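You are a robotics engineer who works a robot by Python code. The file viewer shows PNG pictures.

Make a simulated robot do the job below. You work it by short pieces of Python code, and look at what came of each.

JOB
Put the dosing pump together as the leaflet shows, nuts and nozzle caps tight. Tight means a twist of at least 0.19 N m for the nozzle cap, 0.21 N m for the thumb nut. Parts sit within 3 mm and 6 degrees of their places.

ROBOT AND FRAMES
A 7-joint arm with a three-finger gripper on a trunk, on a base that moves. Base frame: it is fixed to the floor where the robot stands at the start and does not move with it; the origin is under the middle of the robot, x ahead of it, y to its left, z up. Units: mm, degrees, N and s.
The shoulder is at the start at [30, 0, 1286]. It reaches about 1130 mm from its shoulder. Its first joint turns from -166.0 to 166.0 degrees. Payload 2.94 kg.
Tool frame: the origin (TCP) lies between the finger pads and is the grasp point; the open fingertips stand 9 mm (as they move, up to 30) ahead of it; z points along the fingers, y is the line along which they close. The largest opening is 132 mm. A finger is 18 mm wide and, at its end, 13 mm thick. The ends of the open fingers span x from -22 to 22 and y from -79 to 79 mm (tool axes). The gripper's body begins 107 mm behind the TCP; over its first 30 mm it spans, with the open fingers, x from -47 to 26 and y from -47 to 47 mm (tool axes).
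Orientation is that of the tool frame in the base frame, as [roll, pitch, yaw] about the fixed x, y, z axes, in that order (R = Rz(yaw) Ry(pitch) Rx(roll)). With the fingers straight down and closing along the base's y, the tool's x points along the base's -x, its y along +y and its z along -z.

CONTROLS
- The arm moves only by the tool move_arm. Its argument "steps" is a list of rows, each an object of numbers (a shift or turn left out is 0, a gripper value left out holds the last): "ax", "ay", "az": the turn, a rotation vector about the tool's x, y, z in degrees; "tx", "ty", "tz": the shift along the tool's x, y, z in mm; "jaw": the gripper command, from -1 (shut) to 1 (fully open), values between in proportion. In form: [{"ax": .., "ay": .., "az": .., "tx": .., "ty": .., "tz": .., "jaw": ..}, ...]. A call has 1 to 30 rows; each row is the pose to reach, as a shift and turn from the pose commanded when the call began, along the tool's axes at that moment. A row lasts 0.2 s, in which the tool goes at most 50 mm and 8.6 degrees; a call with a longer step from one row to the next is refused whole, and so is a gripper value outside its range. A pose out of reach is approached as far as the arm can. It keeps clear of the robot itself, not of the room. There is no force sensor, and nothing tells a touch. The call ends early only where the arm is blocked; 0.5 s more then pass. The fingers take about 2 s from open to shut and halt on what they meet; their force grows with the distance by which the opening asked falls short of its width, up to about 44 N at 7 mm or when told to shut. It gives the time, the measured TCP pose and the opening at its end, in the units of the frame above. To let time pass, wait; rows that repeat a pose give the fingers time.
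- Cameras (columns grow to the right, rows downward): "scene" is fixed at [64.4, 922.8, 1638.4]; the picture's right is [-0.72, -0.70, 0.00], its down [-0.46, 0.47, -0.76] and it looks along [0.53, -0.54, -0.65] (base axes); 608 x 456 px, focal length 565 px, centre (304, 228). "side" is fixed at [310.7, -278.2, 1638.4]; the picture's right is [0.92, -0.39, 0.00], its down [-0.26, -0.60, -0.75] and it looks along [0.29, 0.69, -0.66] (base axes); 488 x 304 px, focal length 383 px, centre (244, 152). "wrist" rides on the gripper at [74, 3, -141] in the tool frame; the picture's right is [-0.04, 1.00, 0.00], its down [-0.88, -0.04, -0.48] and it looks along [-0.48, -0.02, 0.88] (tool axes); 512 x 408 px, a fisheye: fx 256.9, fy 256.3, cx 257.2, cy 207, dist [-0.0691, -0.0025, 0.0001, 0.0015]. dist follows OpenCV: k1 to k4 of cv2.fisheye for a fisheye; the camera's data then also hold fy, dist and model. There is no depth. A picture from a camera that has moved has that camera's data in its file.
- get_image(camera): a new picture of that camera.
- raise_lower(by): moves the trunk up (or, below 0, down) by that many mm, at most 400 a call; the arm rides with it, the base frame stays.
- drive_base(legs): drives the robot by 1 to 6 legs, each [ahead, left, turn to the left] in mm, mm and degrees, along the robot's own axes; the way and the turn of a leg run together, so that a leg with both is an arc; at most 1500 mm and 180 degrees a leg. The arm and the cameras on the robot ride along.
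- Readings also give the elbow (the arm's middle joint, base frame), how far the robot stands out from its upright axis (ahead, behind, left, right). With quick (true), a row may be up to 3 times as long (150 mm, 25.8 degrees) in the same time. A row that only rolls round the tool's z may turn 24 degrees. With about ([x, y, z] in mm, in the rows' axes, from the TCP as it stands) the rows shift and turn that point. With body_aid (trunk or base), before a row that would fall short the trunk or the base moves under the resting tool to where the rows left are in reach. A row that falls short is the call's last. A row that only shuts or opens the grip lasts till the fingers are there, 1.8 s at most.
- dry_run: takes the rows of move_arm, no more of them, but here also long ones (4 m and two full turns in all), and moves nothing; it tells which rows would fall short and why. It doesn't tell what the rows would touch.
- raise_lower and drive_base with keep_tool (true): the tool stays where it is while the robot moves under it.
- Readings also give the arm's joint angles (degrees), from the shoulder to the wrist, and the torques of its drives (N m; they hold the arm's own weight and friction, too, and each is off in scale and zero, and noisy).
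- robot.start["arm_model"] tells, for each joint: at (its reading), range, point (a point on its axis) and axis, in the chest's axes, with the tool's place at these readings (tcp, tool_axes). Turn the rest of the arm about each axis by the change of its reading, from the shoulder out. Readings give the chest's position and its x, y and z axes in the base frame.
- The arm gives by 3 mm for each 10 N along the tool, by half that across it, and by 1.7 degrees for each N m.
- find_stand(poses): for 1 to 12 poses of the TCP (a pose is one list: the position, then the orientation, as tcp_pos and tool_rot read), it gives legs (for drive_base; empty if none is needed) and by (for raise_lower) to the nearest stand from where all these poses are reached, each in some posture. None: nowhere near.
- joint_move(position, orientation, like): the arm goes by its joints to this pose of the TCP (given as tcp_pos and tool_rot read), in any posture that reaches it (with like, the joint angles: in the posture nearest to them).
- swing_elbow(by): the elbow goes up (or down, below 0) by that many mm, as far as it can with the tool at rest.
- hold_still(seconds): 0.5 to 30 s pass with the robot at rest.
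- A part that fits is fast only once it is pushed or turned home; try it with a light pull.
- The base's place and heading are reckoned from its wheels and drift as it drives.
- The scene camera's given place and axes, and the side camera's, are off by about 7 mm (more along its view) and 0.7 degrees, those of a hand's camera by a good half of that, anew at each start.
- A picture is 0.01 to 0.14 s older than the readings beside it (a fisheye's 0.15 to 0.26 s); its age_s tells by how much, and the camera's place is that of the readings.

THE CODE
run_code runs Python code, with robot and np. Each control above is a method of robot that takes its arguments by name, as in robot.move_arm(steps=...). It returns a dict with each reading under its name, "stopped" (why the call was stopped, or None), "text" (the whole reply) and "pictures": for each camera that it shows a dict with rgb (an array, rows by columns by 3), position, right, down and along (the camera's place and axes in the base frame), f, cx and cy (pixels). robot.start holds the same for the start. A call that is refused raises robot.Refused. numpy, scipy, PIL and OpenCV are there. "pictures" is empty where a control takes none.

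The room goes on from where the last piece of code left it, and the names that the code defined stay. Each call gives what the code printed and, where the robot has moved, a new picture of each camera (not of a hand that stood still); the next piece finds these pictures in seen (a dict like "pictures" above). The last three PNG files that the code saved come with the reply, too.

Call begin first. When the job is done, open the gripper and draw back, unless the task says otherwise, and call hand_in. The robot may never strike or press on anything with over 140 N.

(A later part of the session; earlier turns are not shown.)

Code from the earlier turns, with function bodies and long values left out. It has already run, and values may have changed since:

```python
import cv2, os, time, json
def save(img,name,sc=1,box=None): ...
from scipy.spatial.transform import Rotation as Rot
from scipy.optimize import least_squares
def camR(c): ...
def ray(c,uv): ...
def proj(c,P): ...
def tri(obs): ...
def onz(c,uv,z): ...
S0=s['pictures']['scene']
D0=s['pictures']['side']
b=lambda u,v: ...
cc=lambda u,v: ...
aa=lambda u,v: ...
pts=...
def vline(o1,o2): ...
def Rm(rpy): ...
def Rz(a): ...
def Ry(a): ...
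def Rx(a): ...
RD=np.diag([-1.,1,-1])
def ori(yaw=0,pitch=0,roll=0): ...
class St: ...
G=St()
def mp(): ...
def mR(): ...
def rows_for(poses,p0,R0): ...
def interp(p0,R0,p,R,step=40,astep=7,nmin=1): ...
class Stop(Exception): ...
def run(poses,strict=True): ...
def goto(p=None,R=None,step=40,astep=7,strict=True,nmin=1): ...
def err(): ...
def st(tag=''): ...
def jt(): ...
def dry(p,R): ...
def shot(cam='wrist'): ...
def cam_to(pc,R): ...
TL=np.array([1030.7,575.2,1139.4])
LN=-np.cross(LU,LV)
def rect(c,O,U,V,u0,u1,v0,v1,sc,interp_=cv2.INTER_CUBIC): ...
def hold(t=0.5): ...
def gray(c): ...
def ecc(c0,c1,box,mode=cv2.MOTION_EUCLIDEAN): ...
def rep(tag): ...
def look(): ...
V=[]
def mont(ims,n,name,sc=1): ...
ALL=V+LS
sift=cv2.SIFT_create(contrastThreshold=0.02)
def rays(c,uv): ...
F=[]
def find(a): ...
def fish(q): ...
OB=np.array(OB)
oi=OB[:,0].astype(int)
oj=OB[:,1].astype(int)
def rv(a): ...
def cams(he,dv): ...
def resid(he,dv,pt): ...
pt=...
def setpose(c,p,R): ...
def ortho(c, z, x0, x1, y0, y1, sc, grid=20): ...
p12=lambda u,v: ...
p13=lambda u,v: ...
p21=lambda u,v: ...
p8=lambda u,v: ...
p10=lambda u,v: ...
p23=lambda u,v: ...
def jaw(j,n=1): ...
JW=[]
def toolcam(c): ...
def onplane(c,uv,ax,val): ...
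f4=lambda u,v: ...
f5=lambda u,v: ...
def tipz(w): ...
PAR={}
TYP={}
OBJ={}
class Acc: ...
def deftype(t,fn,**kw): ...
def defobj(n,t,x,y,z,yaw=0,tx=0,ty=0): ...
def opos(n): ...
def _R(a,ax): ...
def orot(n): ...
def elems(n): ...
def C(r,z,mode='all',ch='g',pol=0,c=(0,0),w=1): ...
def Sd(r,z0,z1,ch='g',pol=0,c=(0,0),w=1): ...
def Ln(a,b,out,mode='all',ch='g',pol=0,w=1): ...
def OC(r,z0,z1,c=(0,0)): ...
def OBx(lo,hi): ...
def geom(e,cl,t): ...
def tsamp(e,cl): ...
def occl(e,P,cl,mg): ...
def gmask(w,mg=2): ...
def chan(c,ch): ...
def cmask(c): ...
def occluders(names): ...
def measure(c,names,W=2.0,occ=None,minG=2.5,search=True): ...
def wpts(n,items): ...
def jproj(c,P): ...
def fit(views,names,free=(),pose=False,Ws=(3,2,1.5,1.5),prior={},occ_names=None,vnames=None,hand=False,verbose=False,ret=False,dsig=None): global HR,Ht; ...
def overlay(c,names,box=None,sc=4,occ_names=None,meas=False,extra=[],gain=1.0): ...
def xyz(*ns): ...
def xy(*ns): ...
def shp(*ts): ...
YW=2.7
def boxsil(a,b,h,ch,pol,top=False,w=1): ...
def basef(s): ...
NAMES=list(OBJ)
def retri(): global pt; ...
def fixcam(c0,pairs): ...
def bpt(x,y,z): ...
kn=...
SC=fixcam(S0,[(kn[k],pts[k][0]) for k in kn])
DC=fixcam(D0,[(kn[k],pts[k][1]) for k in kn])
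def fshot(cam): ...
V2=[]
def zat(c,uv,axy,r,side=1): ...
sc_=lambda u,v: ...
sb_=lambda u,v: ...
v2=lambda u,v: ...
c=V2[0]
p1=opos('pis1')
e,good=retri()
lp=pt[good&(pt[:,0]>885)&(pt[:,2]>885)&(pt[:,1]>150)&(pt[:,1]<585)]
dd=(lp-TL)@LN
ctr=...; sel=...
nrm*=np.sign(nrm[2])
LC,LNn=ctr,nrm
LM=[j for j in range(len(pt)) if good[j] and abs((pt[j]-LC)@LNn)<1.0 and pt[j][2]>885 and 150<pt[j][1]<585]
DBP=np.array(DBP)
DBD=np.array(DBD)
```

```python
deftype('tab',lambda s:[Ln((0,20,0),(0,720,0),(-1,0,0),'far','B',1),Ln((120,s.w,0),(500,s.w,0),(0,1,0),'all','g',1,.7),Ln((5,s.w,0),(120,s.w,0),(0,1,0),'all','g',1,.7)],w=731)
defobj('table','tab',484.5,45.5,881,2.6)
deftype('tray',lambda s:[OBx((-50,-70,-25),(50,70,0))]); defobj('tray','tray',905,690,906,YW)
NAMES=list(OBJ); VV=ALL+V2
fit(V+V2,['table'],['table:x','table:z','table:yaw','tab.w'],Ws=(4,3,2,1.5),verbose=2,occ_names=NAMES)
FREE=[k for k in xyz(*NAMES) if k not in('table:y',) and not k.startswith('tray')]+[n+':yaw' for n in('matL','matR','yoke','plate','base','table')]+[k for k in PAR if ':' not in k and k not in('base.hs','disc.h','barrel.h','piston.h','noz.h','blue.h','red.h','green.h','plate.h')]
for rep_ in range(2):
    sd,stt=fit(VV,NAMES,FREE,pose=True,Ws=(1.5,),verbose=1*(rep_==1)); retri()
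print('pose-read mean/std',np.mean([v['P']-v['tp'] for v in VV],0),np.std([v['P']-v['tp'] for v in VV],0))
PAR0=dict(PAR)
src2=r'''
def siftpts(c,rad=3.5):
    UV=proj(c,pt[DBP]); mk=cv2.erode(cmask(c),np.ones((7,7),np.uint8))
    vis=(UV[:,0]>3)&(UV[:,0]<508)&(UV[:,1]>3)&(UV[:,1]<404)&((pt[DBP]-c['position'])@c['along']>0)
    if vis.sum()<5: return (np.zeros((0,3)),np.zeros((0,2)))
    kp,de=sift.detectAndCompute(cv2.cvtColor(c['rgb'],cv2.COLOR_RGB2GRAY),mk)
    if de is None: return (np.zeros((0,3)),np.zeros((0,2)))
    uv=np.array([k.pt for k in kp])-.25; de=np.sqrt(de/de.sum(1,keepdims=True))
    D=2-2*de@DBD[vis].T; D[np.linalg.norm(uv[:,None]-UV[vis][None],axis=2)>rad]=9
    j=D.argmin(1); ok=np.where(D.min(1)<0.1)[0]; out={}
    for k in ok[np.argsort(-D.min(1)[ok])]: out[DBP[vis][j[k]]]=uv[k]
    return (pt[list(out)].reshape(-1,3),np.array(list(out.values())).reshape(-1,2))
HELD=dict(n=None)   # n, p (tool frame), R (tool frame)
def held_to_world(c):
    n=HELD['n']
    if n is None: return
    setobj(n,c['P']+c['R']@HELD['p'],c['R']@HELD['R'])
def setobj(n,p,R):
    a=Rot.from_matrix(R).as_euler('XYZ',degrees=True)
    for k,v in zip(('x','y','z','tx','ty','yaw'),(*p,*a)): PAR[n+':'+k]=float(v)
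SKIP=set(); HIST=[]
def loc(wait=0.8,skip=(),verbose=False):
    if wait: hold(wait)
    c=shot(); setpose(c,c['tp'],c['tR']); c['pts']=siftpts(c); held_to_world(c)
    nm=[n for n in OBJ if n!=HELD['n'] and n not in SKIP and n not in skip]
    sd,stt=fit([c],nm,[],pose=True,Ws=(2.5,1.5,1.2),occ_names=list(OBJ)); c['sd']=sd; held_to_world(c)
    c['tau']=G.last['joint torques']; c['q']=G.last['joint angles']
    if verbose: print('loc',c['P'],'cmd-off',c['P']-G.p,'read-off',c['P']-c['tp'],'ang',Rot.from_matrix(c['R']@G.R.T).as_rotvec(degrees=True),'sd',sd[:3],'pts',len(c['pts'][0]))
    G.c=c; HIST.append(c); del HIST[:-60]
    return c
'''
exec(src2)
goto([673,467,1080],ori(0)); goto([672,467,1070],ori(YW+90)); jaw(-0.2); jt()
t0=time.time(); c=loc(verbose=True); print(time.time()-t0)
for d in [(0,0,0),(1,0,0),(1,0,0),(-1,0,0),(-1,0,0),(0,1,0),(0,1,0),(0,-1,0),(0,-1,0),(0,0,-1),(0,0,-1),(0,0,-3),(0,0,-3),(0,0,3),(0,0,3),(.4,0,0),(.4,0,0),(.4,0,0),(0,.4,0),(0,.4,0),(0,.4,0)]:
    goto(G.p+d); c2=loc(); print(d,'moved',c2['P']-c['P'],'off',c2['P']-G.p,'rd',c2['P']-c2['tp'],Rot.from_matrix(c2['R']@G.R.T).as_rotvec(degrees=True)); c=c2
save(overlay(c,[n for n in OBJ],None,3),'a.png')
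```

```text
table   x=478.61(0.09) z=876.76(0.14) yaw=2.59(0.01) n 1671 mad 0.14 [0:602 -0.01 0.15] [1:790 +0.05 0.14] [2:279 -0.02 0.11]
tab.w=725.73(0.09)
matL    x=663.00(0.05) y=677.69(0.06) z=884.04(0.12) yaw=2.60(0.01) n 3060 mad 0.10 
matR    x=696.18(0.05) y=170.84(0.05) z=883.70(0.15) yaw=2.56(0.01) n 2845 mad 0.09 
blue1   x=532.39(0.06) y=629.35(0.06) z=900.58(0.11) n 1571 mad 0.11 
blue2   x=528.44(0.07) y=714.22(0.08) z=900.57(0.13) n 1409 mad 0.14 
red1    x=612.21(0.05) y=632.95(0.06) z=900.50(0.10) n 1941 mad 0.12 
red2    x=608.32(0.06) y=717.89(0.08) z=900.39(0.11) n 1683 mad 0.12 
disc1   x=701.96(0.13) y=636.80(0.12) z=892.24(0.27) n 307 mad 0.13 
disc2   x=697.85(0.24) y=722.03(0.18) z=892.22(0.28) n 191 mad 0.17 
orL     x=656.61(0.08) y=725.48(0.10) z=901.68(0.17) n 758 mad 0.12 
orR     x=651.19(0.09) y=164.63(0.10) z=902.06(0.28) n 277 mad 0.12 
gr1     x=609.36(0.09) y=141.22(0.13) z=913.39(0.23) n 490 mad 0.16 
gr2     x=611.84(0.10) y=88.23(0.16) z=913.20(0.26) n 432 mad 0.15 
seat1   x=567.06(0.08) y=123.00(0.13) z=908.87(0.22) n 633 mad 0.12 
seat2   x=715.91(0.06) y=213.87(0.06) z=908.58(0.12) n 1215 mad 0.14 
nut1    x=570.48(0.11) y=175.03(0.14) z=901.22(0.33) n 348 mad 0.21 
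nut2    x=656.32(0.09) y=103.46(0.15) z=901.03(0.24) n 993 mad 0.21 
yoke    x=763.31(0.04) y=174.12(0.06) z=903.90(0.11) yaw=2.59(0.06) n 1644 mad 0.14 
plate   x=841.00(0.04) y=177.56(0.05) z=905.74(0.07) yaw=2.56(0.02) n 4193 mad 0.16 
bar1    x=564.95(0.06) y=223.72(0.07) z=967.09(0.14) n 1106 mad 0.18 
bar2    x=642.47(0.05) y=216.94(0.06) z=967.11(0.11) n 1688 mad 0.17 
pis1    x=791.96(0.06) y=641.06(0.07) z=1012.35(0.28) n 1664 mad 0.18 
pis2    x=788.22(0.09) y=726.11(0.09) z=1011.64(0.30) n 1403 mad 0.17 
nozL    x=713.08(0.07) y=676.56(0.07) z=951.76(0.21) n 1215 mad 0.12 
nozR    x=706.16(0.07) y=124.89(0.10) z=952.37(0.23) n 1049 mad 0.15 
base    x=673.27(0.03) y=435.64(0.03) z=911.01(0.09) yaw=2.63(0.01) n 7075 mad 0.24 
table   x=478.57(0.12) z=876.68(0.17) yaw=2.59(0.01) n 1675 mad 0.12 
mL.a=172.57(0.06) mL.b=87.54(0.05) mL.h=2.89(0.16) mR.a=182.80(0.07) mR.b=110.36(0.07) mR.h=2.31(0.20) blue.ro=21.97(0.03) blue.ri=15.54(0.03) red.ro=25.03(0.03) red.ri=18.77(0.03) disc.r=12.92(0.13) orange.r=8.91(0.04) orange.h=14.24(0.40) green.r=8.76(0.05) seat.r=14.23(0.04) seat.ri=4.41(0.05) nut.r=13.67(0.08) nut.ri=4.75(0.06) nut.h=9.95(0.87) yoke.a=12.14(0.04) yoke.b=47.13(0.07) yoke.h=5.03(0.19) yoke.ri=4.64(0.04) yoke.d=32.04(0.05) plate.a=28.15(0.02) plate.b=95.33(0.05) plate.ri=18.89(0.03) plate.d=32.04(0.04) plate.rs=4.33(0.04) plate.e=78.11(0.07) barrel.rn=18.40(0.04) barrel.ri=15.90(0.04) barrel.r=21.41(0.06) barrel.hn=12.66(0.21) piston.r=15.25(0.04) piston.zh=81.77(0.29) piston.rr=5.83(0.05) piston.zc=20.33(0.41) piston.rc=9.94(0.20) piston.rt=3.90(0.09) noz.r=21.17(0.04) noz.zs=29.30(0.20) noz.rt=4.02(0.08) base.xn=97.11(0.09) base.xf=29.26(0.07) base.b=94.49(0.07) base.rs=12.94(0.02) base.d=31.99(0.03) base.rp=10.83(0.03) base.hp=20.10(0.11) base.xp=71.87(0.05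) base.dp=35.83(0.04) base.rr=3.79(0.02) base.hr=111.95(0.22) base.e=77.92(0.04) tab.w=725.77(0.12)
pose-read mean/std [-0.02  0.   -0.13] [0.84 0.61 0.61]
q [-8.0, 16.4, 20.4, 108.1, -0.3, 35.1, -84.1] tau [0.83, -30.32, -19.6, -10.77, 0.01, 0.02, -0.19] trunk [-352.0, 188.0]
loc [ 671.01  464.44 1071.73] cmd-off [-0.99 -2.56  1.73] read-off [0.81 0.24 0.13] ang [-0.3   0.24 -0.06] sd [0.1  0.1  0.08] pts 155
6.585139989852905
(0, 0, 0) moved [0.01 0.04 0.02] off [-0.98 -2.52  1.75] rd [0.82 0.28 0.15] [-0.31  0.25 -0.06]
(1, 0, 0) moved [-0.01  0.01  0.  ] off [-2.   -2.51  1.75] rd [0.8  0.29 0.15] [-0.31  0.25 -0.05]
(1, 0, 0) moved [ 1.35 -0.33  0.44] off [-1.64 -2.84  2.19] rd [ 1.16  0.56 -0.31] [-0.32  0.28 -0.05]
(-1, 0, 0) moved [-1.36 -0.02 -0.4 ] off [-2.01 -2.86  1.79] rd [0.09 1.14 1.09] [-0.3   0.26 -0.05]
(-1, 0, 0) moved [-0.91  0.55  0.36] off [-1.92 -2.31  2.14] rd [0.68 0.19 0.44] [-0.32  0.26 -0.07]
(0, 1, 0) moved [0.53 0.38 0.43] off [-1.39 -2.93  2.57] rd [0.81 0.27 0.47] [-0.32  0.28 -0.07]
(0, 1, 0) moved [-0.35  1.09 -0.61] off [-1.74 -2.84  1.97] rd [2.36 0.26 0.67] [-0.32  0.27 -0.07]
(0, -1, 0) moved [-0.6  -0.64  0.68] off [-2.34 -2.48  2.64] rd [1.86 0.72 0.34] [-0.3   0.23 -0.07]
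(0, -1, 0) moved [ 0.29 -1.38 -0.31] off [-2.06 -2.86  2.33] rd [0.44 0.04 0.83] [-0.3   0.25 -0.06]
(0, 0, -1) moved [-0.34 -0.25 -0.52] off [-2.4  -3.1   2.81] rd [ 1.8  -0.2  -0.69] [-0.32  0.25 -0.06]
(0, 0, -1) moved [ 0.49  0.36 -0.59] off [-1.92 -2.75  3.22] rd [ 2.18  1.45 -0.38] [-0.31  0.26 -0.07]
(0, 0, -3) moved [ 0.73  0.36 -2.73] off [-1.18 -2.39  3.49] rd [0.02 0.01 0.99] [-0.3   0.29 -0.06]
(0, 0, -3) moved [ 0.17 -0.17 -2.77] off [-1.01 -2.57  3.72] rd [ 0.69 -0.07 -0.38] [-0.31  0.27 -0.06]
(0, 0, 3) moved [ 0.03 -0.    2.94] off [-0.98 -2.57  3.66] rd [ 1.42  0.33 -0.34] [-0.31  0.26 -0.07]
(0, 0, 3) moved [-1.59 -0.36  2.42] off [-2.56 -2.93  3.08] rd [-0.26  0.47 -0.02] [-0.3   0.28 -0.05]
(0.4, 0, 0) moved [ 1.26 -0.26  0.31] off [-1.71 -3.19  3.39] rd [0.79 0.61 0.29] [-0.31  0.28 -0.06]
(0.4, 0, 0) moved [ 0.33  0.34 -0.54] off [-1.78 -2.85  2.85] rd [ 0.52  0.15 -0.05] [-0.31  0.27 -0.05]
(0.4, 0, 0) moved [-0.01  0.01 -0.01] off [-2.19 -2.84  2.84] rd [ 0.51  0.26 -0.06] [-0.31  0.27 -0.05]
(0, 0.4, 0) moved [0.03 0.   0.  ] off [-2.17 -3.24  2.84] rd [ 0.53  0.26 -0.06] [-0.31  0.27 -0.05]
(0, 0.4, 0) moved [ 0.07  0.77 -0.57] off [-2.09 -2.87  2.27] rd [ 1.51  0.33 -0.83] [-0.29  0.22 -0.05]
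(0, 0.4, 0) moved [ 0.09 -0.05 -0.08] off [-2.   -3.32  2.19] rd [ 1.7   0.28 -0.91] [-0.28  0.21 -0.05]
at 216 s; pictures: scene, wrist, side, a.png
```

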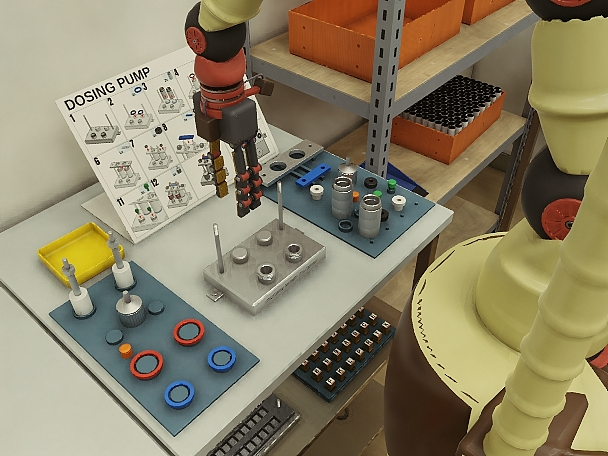

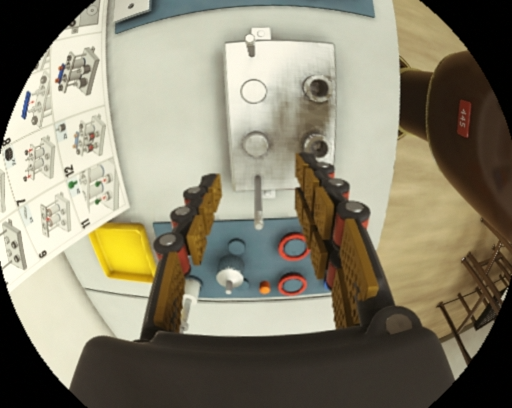

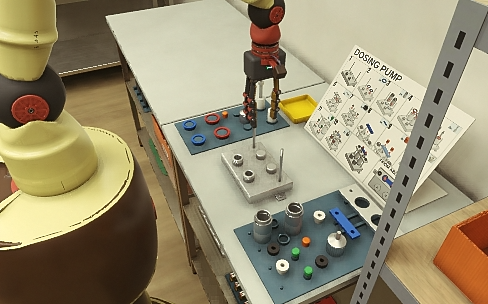

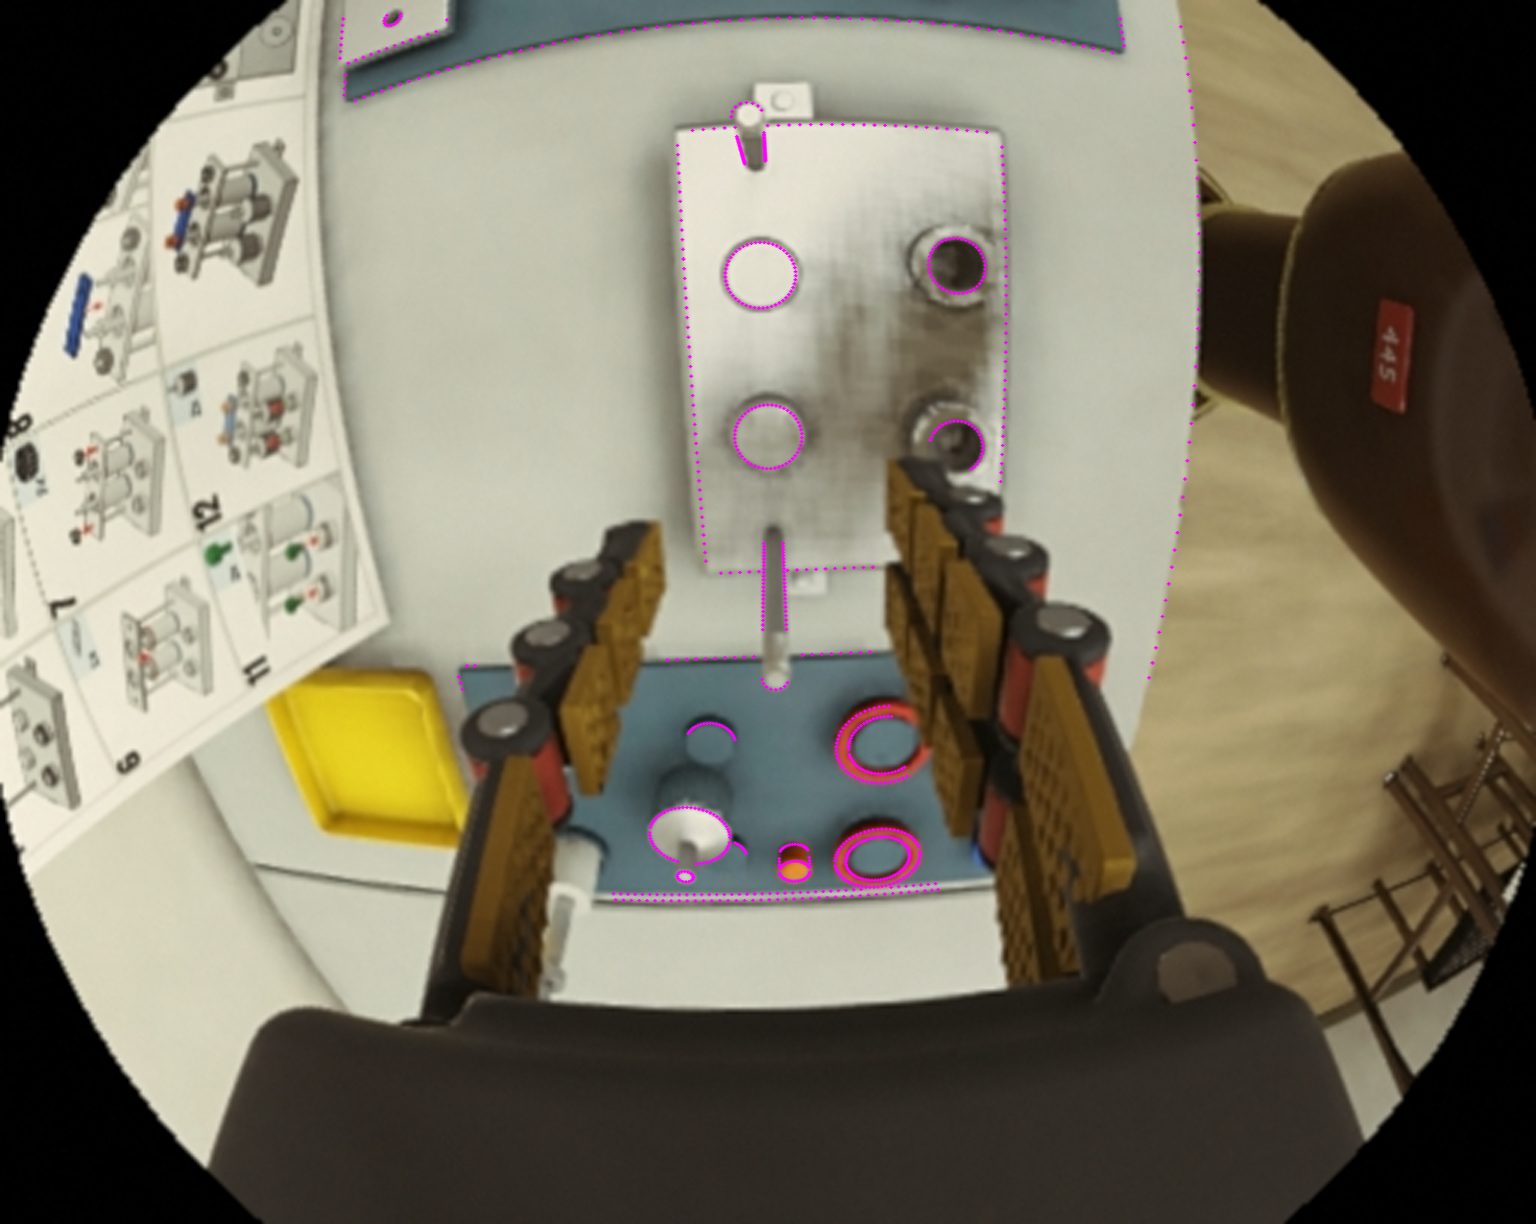

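```python
c=toolcam(JW[6])
for x,nm in ((22,'a.png'),(9,'b.png')):
    im=rect(c,np.array([x,-60,-110.]),np.array([0,1.,0]),np.array([0,0,1.]),0,120,0,150,7).copy()
    for y in range(-60,60,10):
        for z in range(-110,40,10): cv2.drawMarker(im,((y+60)*7,(z+110)*7),(255,0,255),0,5)
        cv2.putText(im,str(y),((y+60)*7-8,12),0,.45,(255,0,255),1)
    for z in range(-110,40,10): cv2.putText(im,str(z),(0,(z+110)*7+4),0,.45,(255,0,255),1)
    save(im,nm)
import cProfile,pstats
pr=cProfile.Profile(); pr.enable(); c=loc(0); pr.disable(); pstats.Stats(pr).sort_stats('cumtime').print_stats(8)
```

```text
124121 function calls (124115 primitive calls) in 6.280 seconds

   Ordered by: cumulative time
   List reduced from 340 to 8 due to restriction <8>

   ncalls  tottime  percall  cumtime  percall filename:lineno(function)
        1    0.002    0.002    6.280    6.280 <string>:22(loc)
        1    1.426    1.426    4.045    4.045 <string>:2(siftpts)
        1    0.000    0.000    1.750    1.750 code5:57(shot)
        1    0.000    0.000    1.749    1.749 solution.py:20(answered)
at 216 s; pictures: a.png, b.png
```

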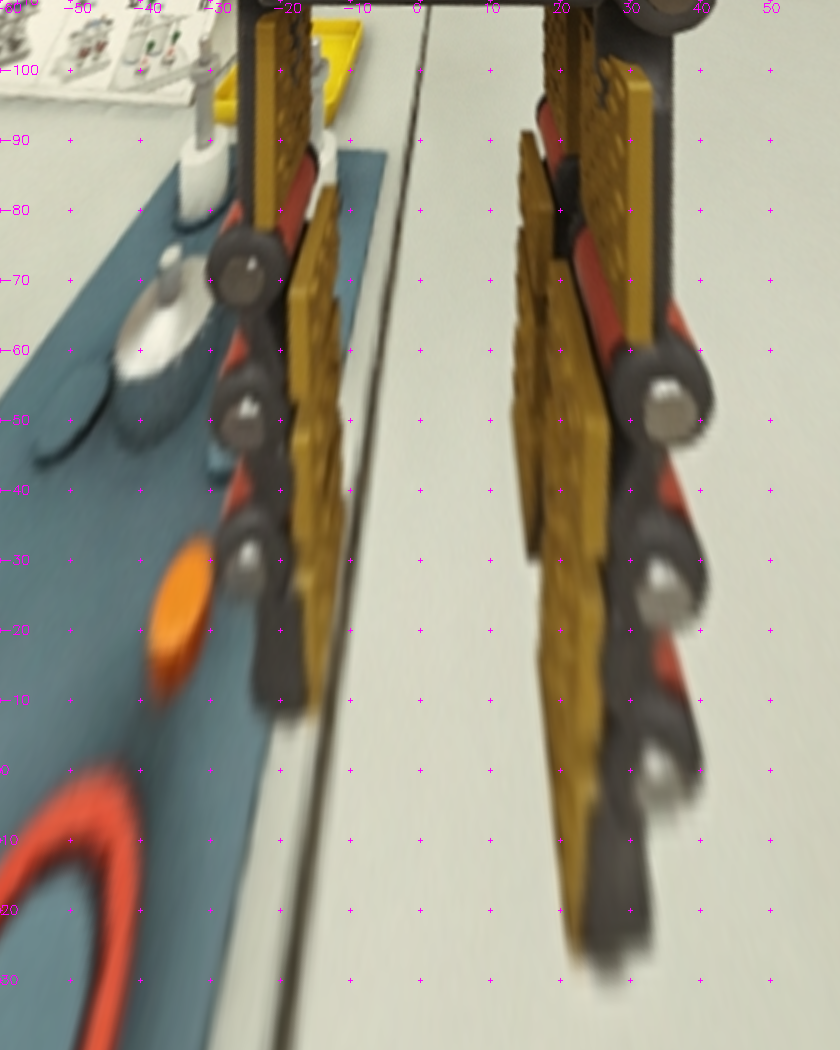

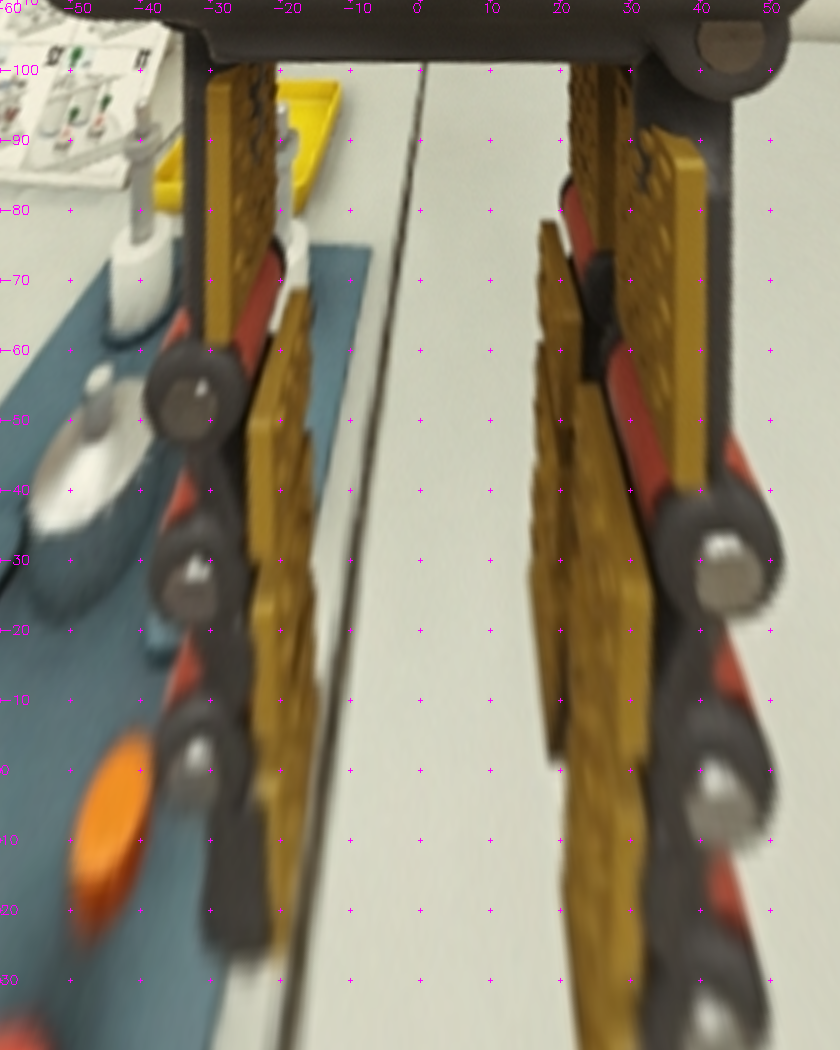

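```python
src3=r'''
from scipy.spatial import cKDTree
def siftpts(c,rad=3.5):
    UV=proj(c,pt[DBP]); mk=cv2.erode(cmask(c),np.ones((7,7),np.uint8)); none=(np.zeros((0,3)),np.zeros((0,2)))
    vis=(UV[:,0]>3)&(UV[:,0]<508)&(UV[:,1]>3)&(UV[:,1]<404)&((pt[DBP]-c['position'])@c['along']>0)
    if vis.sum()<5: return none
    m2=np.zeros_like(mk); cv2.fillConvexPoly(m2,cv2.convexHull(UV[vis].astype(np.int32)),255); mk=np.minimum(mk,cv2.dilate(m2,np.ones((9,9),np.uint8)))
    if not mk.any(): return none
    kp,de=sift.detectAndCompute(cv2.cvtColor(c['rgb'],cv2.COLOR_RGB2GRAY),mk)
    if de is None: return none
    uv=np.array([k.pt for k in kp])-.25; de=np.sqrt(de/de.sum(1,keepdims=True)); vi=np.where(vis)[0]; out={}
    for k,l in enumerate(cKDTree(UV[vis]).query_ball_point(uv,rad)):
        if not l: continue
        D=2-2*DBD[vi[l]]@de[k]; j=DBP[vi[l][D.argmin()]]
        if D.min()<.1 and (j not in out or out[j][0]>D.min()): out[j]=(D.min(),uv[k])
    return (pt[list(out)].reshape(-1,3),np.array([o[1] for o in out.values()]).reshape(-1,2))
GC=np.array([0,1.1,0.])
def boxpts(lo,hi,d=2.5):
    ax=[np.linspace(l,h,max(2,int(np.ceil(abs(h-l)/d))+1)) for l,h in zip(lo,hi)]; g=np.stack(np.meshgrid(*ax,indexing='ij'),-1)
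    m=np.ones(g.shape[:3],bool); m[1:-1,1:-1,1:-1]=False; return g[m]
_gp={}
def gripts(w):
    w=round(w,1)
    if w in _gp: return _gp[w]
    tz=tipz(w)-.5; h=w/2; L=[]
    for sg,xs in ((-1,[(-9,9)]),(1,[(4,22),(-22,-4)])):
        for x0,x1 in xs:
            L.append(boxpts((x0,sg*h,tz-23),(x1,sg*(h+13),tz))); L.append(boxpts((x0,sg*h,tz-91),(x1,sg*(h+20),tz-23)))
            for f in np.linspace(0,1,12):
                yc=h+13+(33-h-13)*f; z=tz-84+(-113-tz+84)*f; L.append(boxpts((x0,sg*(yc-8),z-2),(x1,sg*(yc+8),z+2),4))
    L=[l+GC for l in L]; L.append(boxpts((-47,-48,-200),(27,48,-105),6)); L.append(boxpts((52,-20,-175),(100,26,-122),6))
    _gp[w]=np.concatenate(L); return _gp[w]
def sdist(e,P):
    if e['k']=='oc':
        a=np.hypot(P[:,0]-e['c'][0],P[:,1]-e['c'][1])-e['r']; b=np.maximum(e['z0']-P[:,2],P[:,2]-e['z1']); return np.hypot(np.maximum(a,0),np.maximum(b,0))+np.minimum(np.maximum(a,b),0)
    q=np.maximum(e['lo']-P,P-e['hi']); return np.linalg.norm(np.maximum(q,0),axis=1)+np.minimum(q.max(1),0)
EXTRA={'post':(np.array([716,12,0.]),Rz(YW),[OBx((-25,-25,0),(25,25,2000))]),'shelf':(np.array([716,12,0.]),Rz(YW),[OBx((-25,-900,0),(450,25,2000))]),'mats':(np.array([0,0,885.]),np.eye(3),[OBx((480,40,-20),(1100,1500,0))])}
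_lv=np.cross(LNn,np.cross([0,0,1.],LNn));_lv/=np.linalg.norm(_lv);_lu=np.cross(_lv,LNn)
EXTRA['leaflet']=(LC,np.array([_lu,_lv,LNn]).T,[OBx((-225,-110,-4),(225,225,1))])
def clear(p,R,w,skip=(),top=4):
    P=gripts(w)@R.T+np.array(p); out=[]
    for n,po,Ro,es in occluders([n for n in OBJ if n not in skip and n!=HELD['n']])+[(k,*v) for k,v in EXTRA.items() if k not in skip]:
        if n in OBJ and np.linalg.norm(po[:2]-np.array(p)[:2])>260: continue
        Pl=(P-po)@Ro; out.append((round(float(min(sdist(e,Pl).min() for e in es)),1),n))
    return sorted(out)[:top]
def J(w): return float(np.clip(w/66.0-1,-1,1))
G.off=np.array([-2,-2.7,2.5]); G.aoff=np.zeros(3)
def go(p,R=None,**k):
    "go to the true pose p using the last known offset"
    R=G.R if R is None else rv(-G.aoff)@R
    return goto(np.array(p,float)-G.off,R,**k)
def upd(c,gain=1.0):
    G.off+=gain*(c['P']-G.p-G.off); G.aoff=Rot.from_matrix(c['R']@G.R.T).as_rotvec(degrees=True)
def servo(p,R,tol=(.4,.4,.8),atol=.2,n=8,pl=np.zeros(3),verbose=True,skip=()):
    "bring the tool point pl to p"
    p=np.array(p,float); tol=np.array(tol)
    for i in range(n):
        c=loc(skip=skip); e=c['P']+c['R']@pl-p; a=Rot.from_matrix(c['R']@R.T).as_rotvec(degrees=True); upd(c)
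        ok=(np.abs(e)<=tol).all() and np.abs(a).max()<=atol
        if ok or i==n-1: break
        dR=rv(-a) if np.abs(a).max()>atol*.6 else np.eye(3); g=1.0 if (i==0 or np.abs(e).max()>1.2) else .85
        R1=dR@G.R; goto(G.p-g*e+G.R@pl-R1@pl,R1)
    if verbose: print('servo %d'%(i+1),'ok' if ok else 'NOT OK','e',e,'a',a,'off',G.off,'sd',c['sd'][:3])
    return c
def crop(c,P,half=60,sc=6,names=None,gain=1.0,meas=False):
    u,v=np.round(proj(c,np.array(P,float))).astype(int); H_,W_=c['rgb'].shape[:2]
    u=int(np.clip(u,half,W_-half)); v=int(np.clip(v,half,H_-half))
    return overlay(c,names or [],(u-half,v-half,u+half,v+half),sc,occ_names=list(OBJ),gain=gain,meas=meas)
'''
exec(src3)
p=opos('blue1'); 
for yaw in (0,45,90):
    print(yaw,clear([p[0],p[1],895.6-1.5+29],ori(YW+yaw),52,skip=['blue1']),'|',clear(bpt(0,32,1+29),ori(YW+yaw),50))
```

```text
0 [(8.9, 'mats'), (23.1, 'blue2'), (39.0, 'red1'), (47.7, 'red2')] | [(0.2, 'base'), (26.7, 'mats'), (106.6, 'red1'), (117.6, 'disc1')]
45 [(8.9, 'mats'), (21.0, 'blue2'), (25.9, 'red1'), (68.3, 'base')] | [(0.7, 'base'), (26.7, 'mats'), (105.9, 'red1'), (122.8, 'disc1')]
90 [(8.9, 'mats'), (17.0, 'red1'), (46.6, 'blue2'), (61.3, 'red2')] | [(0.7, 'base'), (26.7, 'mats'), (122.1, 'red1'), (144.9, 'pis1')]
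at 216 s; pictures: none, as the robot has not moved
```

```python
def grasp_pose(n,ztip,yaw,w,gx=0.0,dy=0.0):
    R=ori(YW+yaw); p=opos(n).copy(); p[2]=ztip+tipz(w)-1.0; return p-R@(GC+[gx,dy,0]),R
p,R=grasp_pose('blue1',894.3,90,44)
jaw(J(54)); go([p[0],p[1],1075],R); go(p+[0,0,20],R); servo(p+[0,0,20],R,tol=(.8,.8,1.5))
go(p,R,step=10); c=servo(p,R,tol=(.5,.5,.6)); jt()
save(crop(c,opos('blue1'),80,6,['blue1']),'a.png')
s_=fshot('scene'); save(crop(s_,opos('blue1'),50,9,['blue1']),'b.png')
```

```text
servo 1 ok e [-0.19 -0.26 -0.66] a [-0.18  0.12 -0.07] off [-2.19 -2.96  1.84] sd [0.05 0.06 0.11]
servo 3 ok e [ 0.14 -0.08  0.37] a [-0.02 -0.01 -0.05] off [-1.54 -2.85  2.32] sd [0.05 0.06 0.1 ]
q [-32.9, 22.4, 33.0, 111.4, 0.1, 12.7, -59.6] tau [1.18, -30.42, -17.07, -5.66, 0.09, 0.02, -0.28] trunk [-352.0, 188.0]
at 227 s; pictures: scene, wrist, side, a.png, b.png
```

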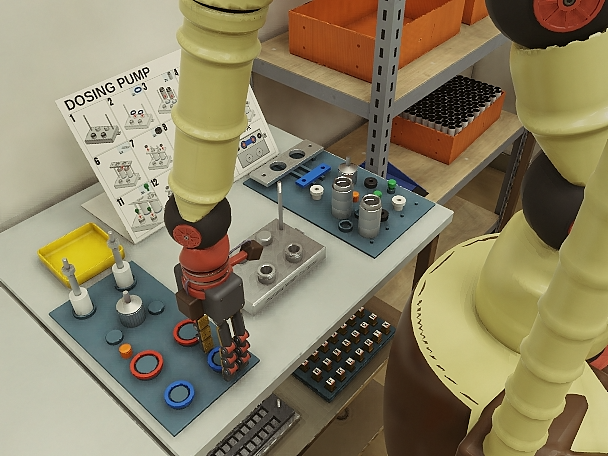

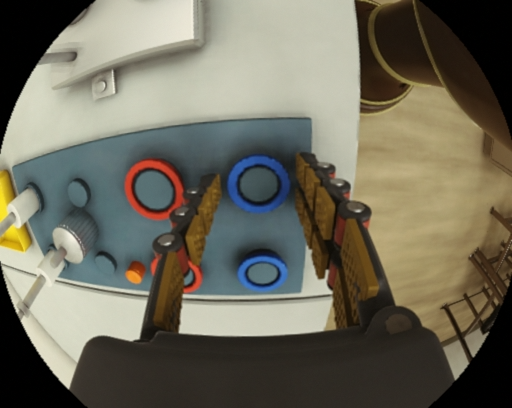

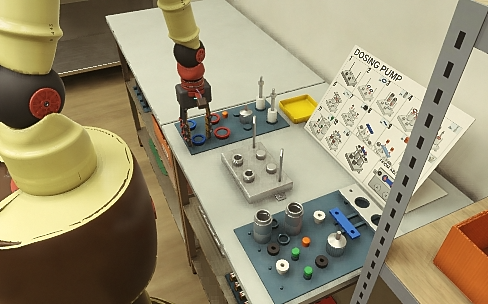

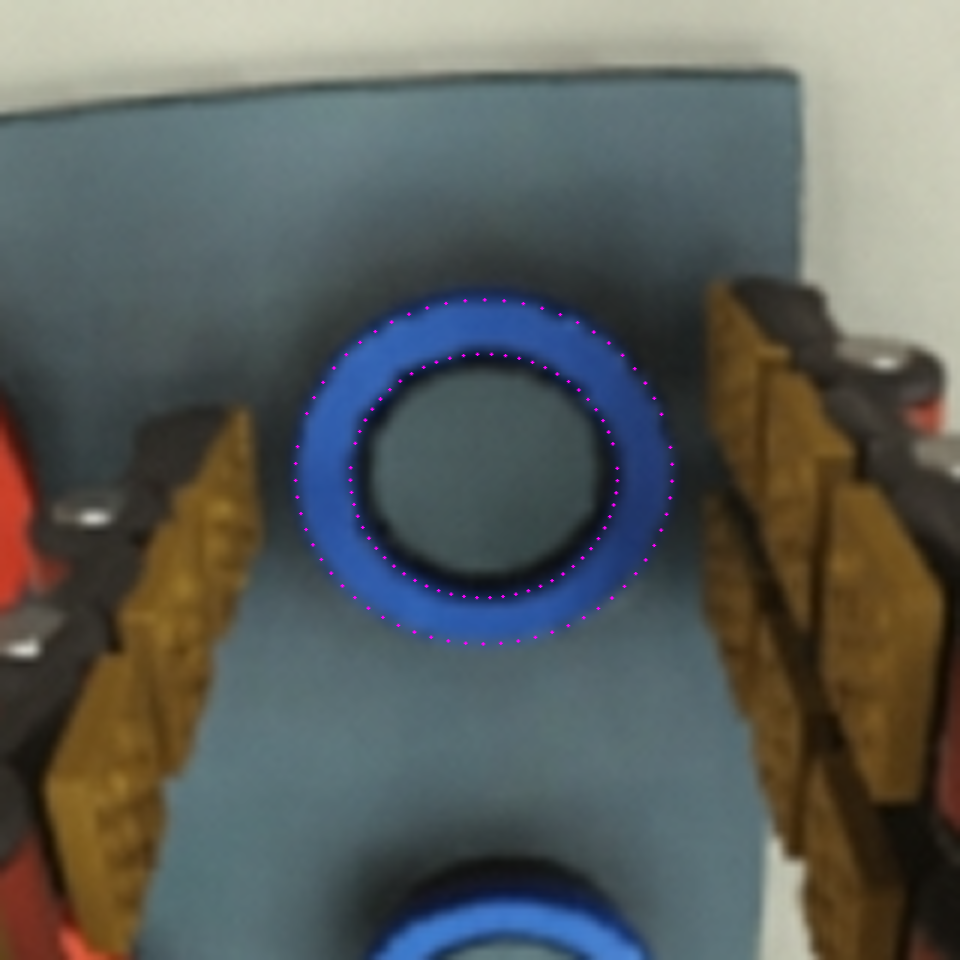

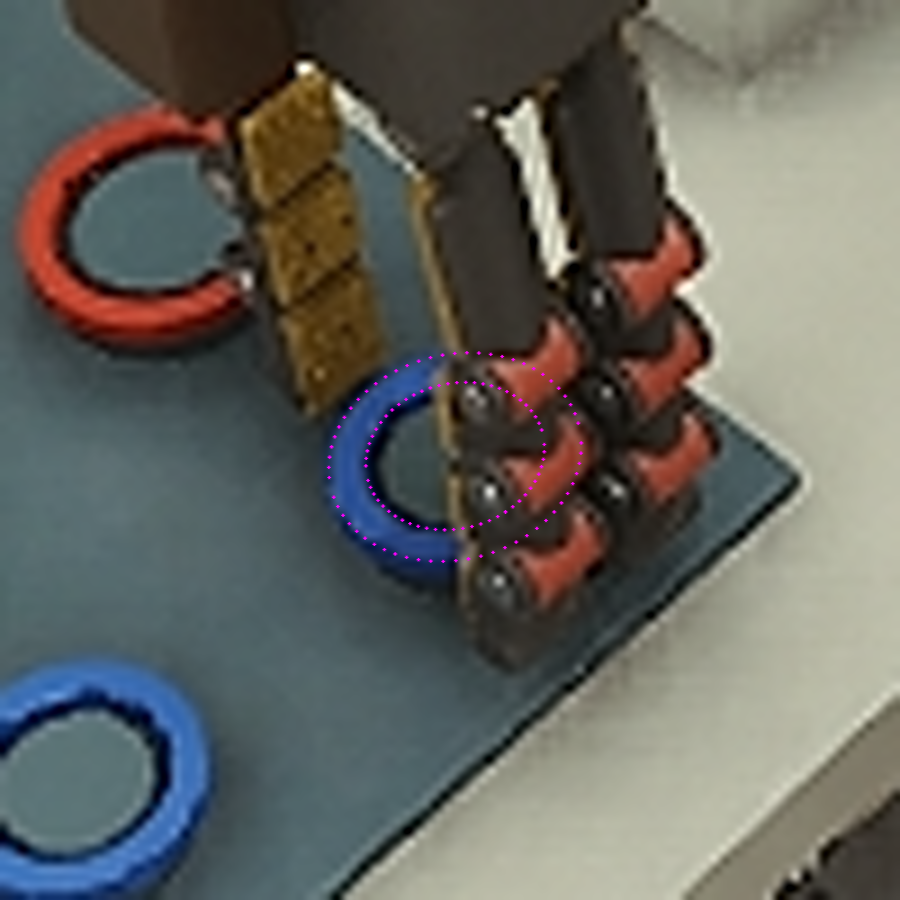

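```python
def cropinv(c,P,half,sc):
    u,v=np.round(proj(c,np.array(P,float))).astype(int); H_,W_=c['rgb'].shape[:2]
    u=int(np.clip(u,half,W_-half)); v=int(np.clip(v,half,H_-half))
    return lambda a,b:(u-half+(a+.5)/sc-.5,v-half+(b+.5)/sc-.5)
fw=cropinv(c,opos('blue1'),80,6); fs=cropinv(s_,opos('blue1'),50,9)
for a_,b_ in [((252,408),(386,360)),((262,540),(314,413))]:
    P_,r_=tri([(c,fw(*a_)),(s_,fs(*b_))]); print(P_,r_,c['R'].T@(P_-c['P']))
def grip(w,n=1):
    jaw(J(w),n); return G.last['gripper_width']
print(grip(40)); c=loc(verbose=True); print(c['w'])
def tcam(c):
    d={k:v for k,v in c.items() if k!='pts'}; setpose(d,np.zeros(3),RD); return d
def inhand(c,n,z_sd=.4,tilt_sd=1.0,yaw=False,Ws=(2.5,1.5,1.2),verbose=True,xy_sd=3):
    "fit the held part in the tool frame (starting from HELD)"
    d=tcam(c); d['mask']=gmask(c['w'],0); setobj(n,RD@HELD['p'],RD@HELD['R'])
    fr=xyz(n)+[n+':tx',n+':ty']+([n+':yaw'] if yaw else [])
    pr={n+':z':(PAR[n+':z'],z_sd),n+':tx':(PAR[n+':tx'],tilt_sd),n+':ty':(PAR[n+':ty'],tilt_sd),n+':x':(PAR[n+':x'],xy_sd),n+':y':(PAR[n+':y'],xy_sd)}
    sd,stt=fit([d],[n],fr,prior=pr,Ws=Ws)
    p=RD.T@opos(n); R=RD.T@orot(n)
    if verbose: print('inhand',n,p,'d',p-HELD['p'],'tilt',np.array([PAR[n+':tx'],PAR[n+':ty']]),'yaw %.2f'%PAR[n+':yaw'],'sd',sd,'n',len(stt[n][0]),'mad %.2f'%np.median(np.abs(stt[n][0])))
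    HELD['p'],HELD['R']=p,R; held_to_world(c)
def take(c,n):
    HELD.update(n=n,p=c['R'].T@(opos(n)-c['P']),R=c['R'].T@orot(n))
take(c,'blue1'); print(HELD['p']); inhand(c,'blue1')
save(crop(c,opos('blue1'),60,8,['blue1']),'a.png')
```

```text
[560.09 622.52 895.36] [0.39 0.39] [  8.02 -26.12  28.27]
[559.56 639.26 896.65] [0.26 0.26] [ -8.73 -26.36  26.98]
42.9
loc [533.48 629.2  923.23] cmd-off [-1.68 -2.99  1.92] read-off [0.48 0.6  0.63] ang [-0.29  0.22 -0.11] sd [0.05 0.06 0.1 ] pts 0
42.9
[-0.25  1.04 22.66]
inhand blue1 [ 0.14  1.35 22.55] d [ 0.38  0.31 -0.11] tilt [-0.69 -0.64] yaw -92.66 sd [0.16 0.08 0.36 0.64 0.54] n 100 mad 0.26
at 229 s; pictures: scene, wrist, side, a.png
```

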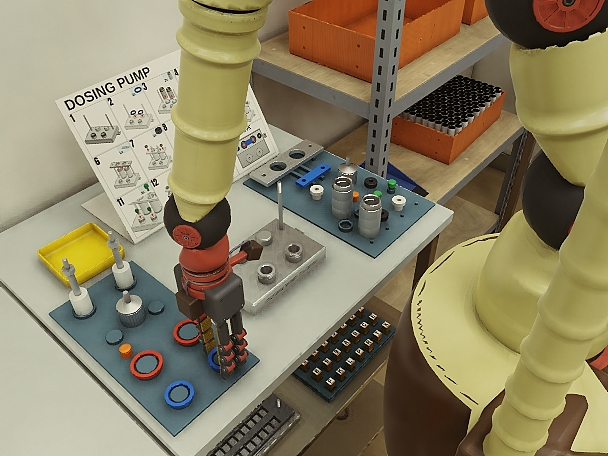

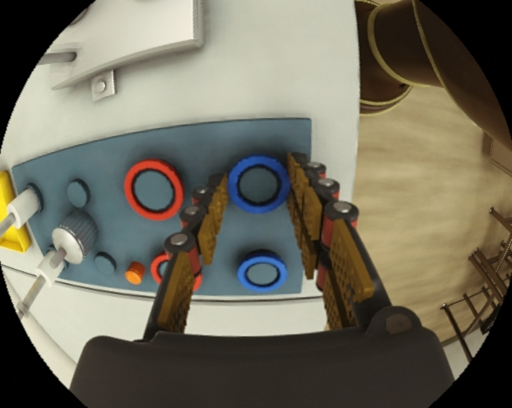

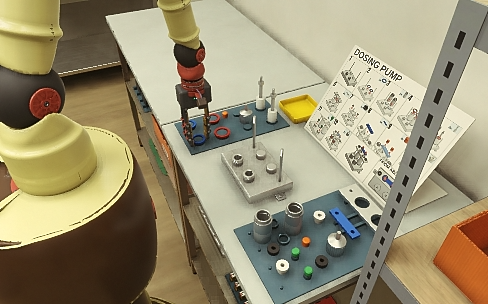

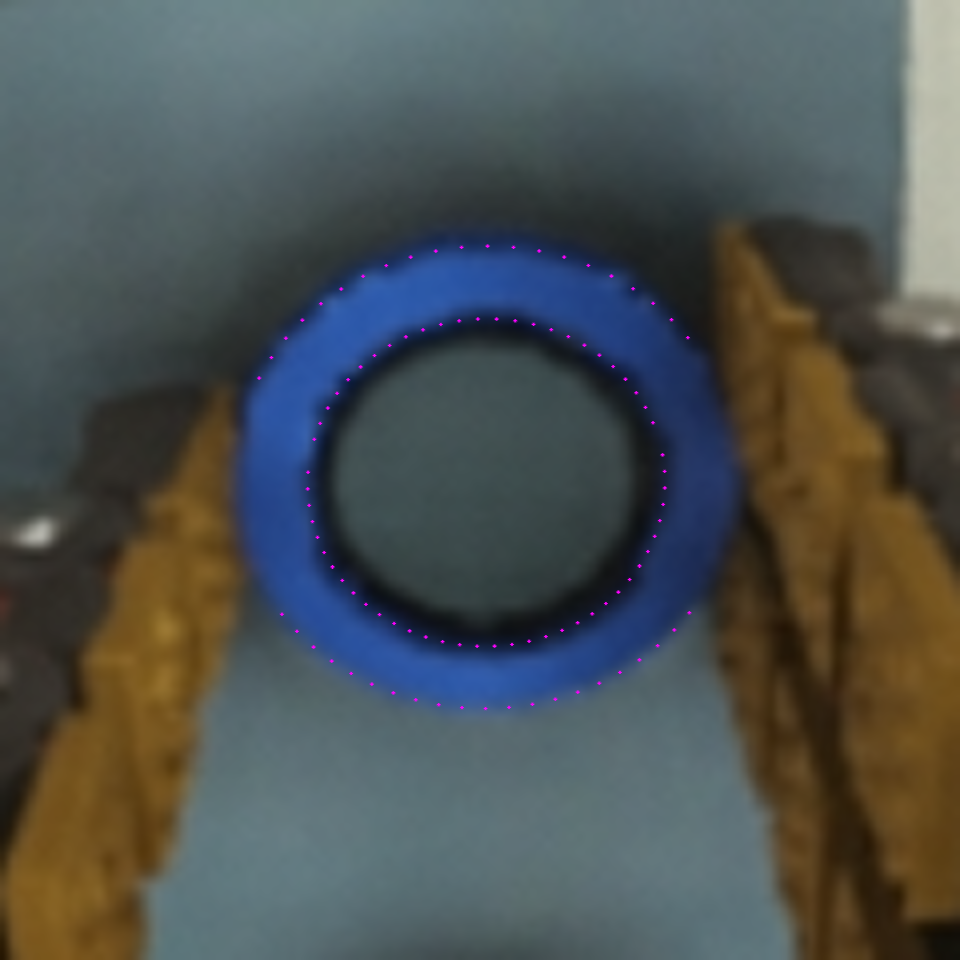

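```python
def up(dz,step=10): return goto(G.p+[0,0,dz],step=step)
up(15,5); up(25,25); c=loc(); inhand(c,'blue1'); print(c['w'])
def tool_for(pobj,yaw,tilt=True):
    "tool pose that puts the held part's origin at pobj with its axis upright"
    R=ori(YW+yaw)
    if tilt:
        ax=R@HELD['R'][:,2]; v=np.cross(ax,[0,0,1.]); R=Rot.from_rotvec(v).as_matrix()@R
    return np.array(pobj,float)-R@HELD['p'],R
def travel(p,R,z=1085):
    c=G.p+G.off; go([c[0],c[1],max(z,c[2])]); go([p[0],p[1],max(z,p[2])],R); go(p,R,step=30)
tgt=bpt(0,32,12+5+6)
p,R=tool_for(tgt,90,tilt=False); print(p,clear(p,R,43))
travel(p+[0,0,15],R); c=servo(tgt+[0,0,15],R,tol=(1,1,2),pl=HELD['p'])
go(p,R,step=10); c=servo(tgt,R,pl=HELD['p']); inhand(c,'blue1')
save(crop(c,opos('blue1'),70,7,['blue1','base']),'a.png')
```

```text
inhand blue1 [ 0.1  1.4 22.6] d [-0.04  0.05  0.05] tilt [-1.06 -0.59] yaw -92.66 sd [0.16 0.09 0.36 0.67 0.54] n 90 mad 0.21
42.9
[673.19 467.77 956.6 ] [(9.5, 'base'), (42.1, 'mats'), (125.1, 'red1'), (148.3, 'disc1')]
servo 1 ok e [0.36 0.27 0.25] a [-0.02  0.01 -0.02] off [-1.17 -2.58  2.57] sd [0.04 0.06 0.08]
servo 1 ok e [ 0.26  0.12 -0.14] a [-0.   -0.   -0.02] off [-0.9  -2.46  2.43] sd [0.03 0.05 0.08]
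inhand blue1 [ 0.24  1.34 22.76] d [ 0.14 -0.05  0.16] tilt [-1.51 -0.32] yaw -92.66 sd [0.17 0.09 0.36 0.68 0.54] n 99 mad 0.35
at 240 s; pictures: scene, wrist, side, a.png
```

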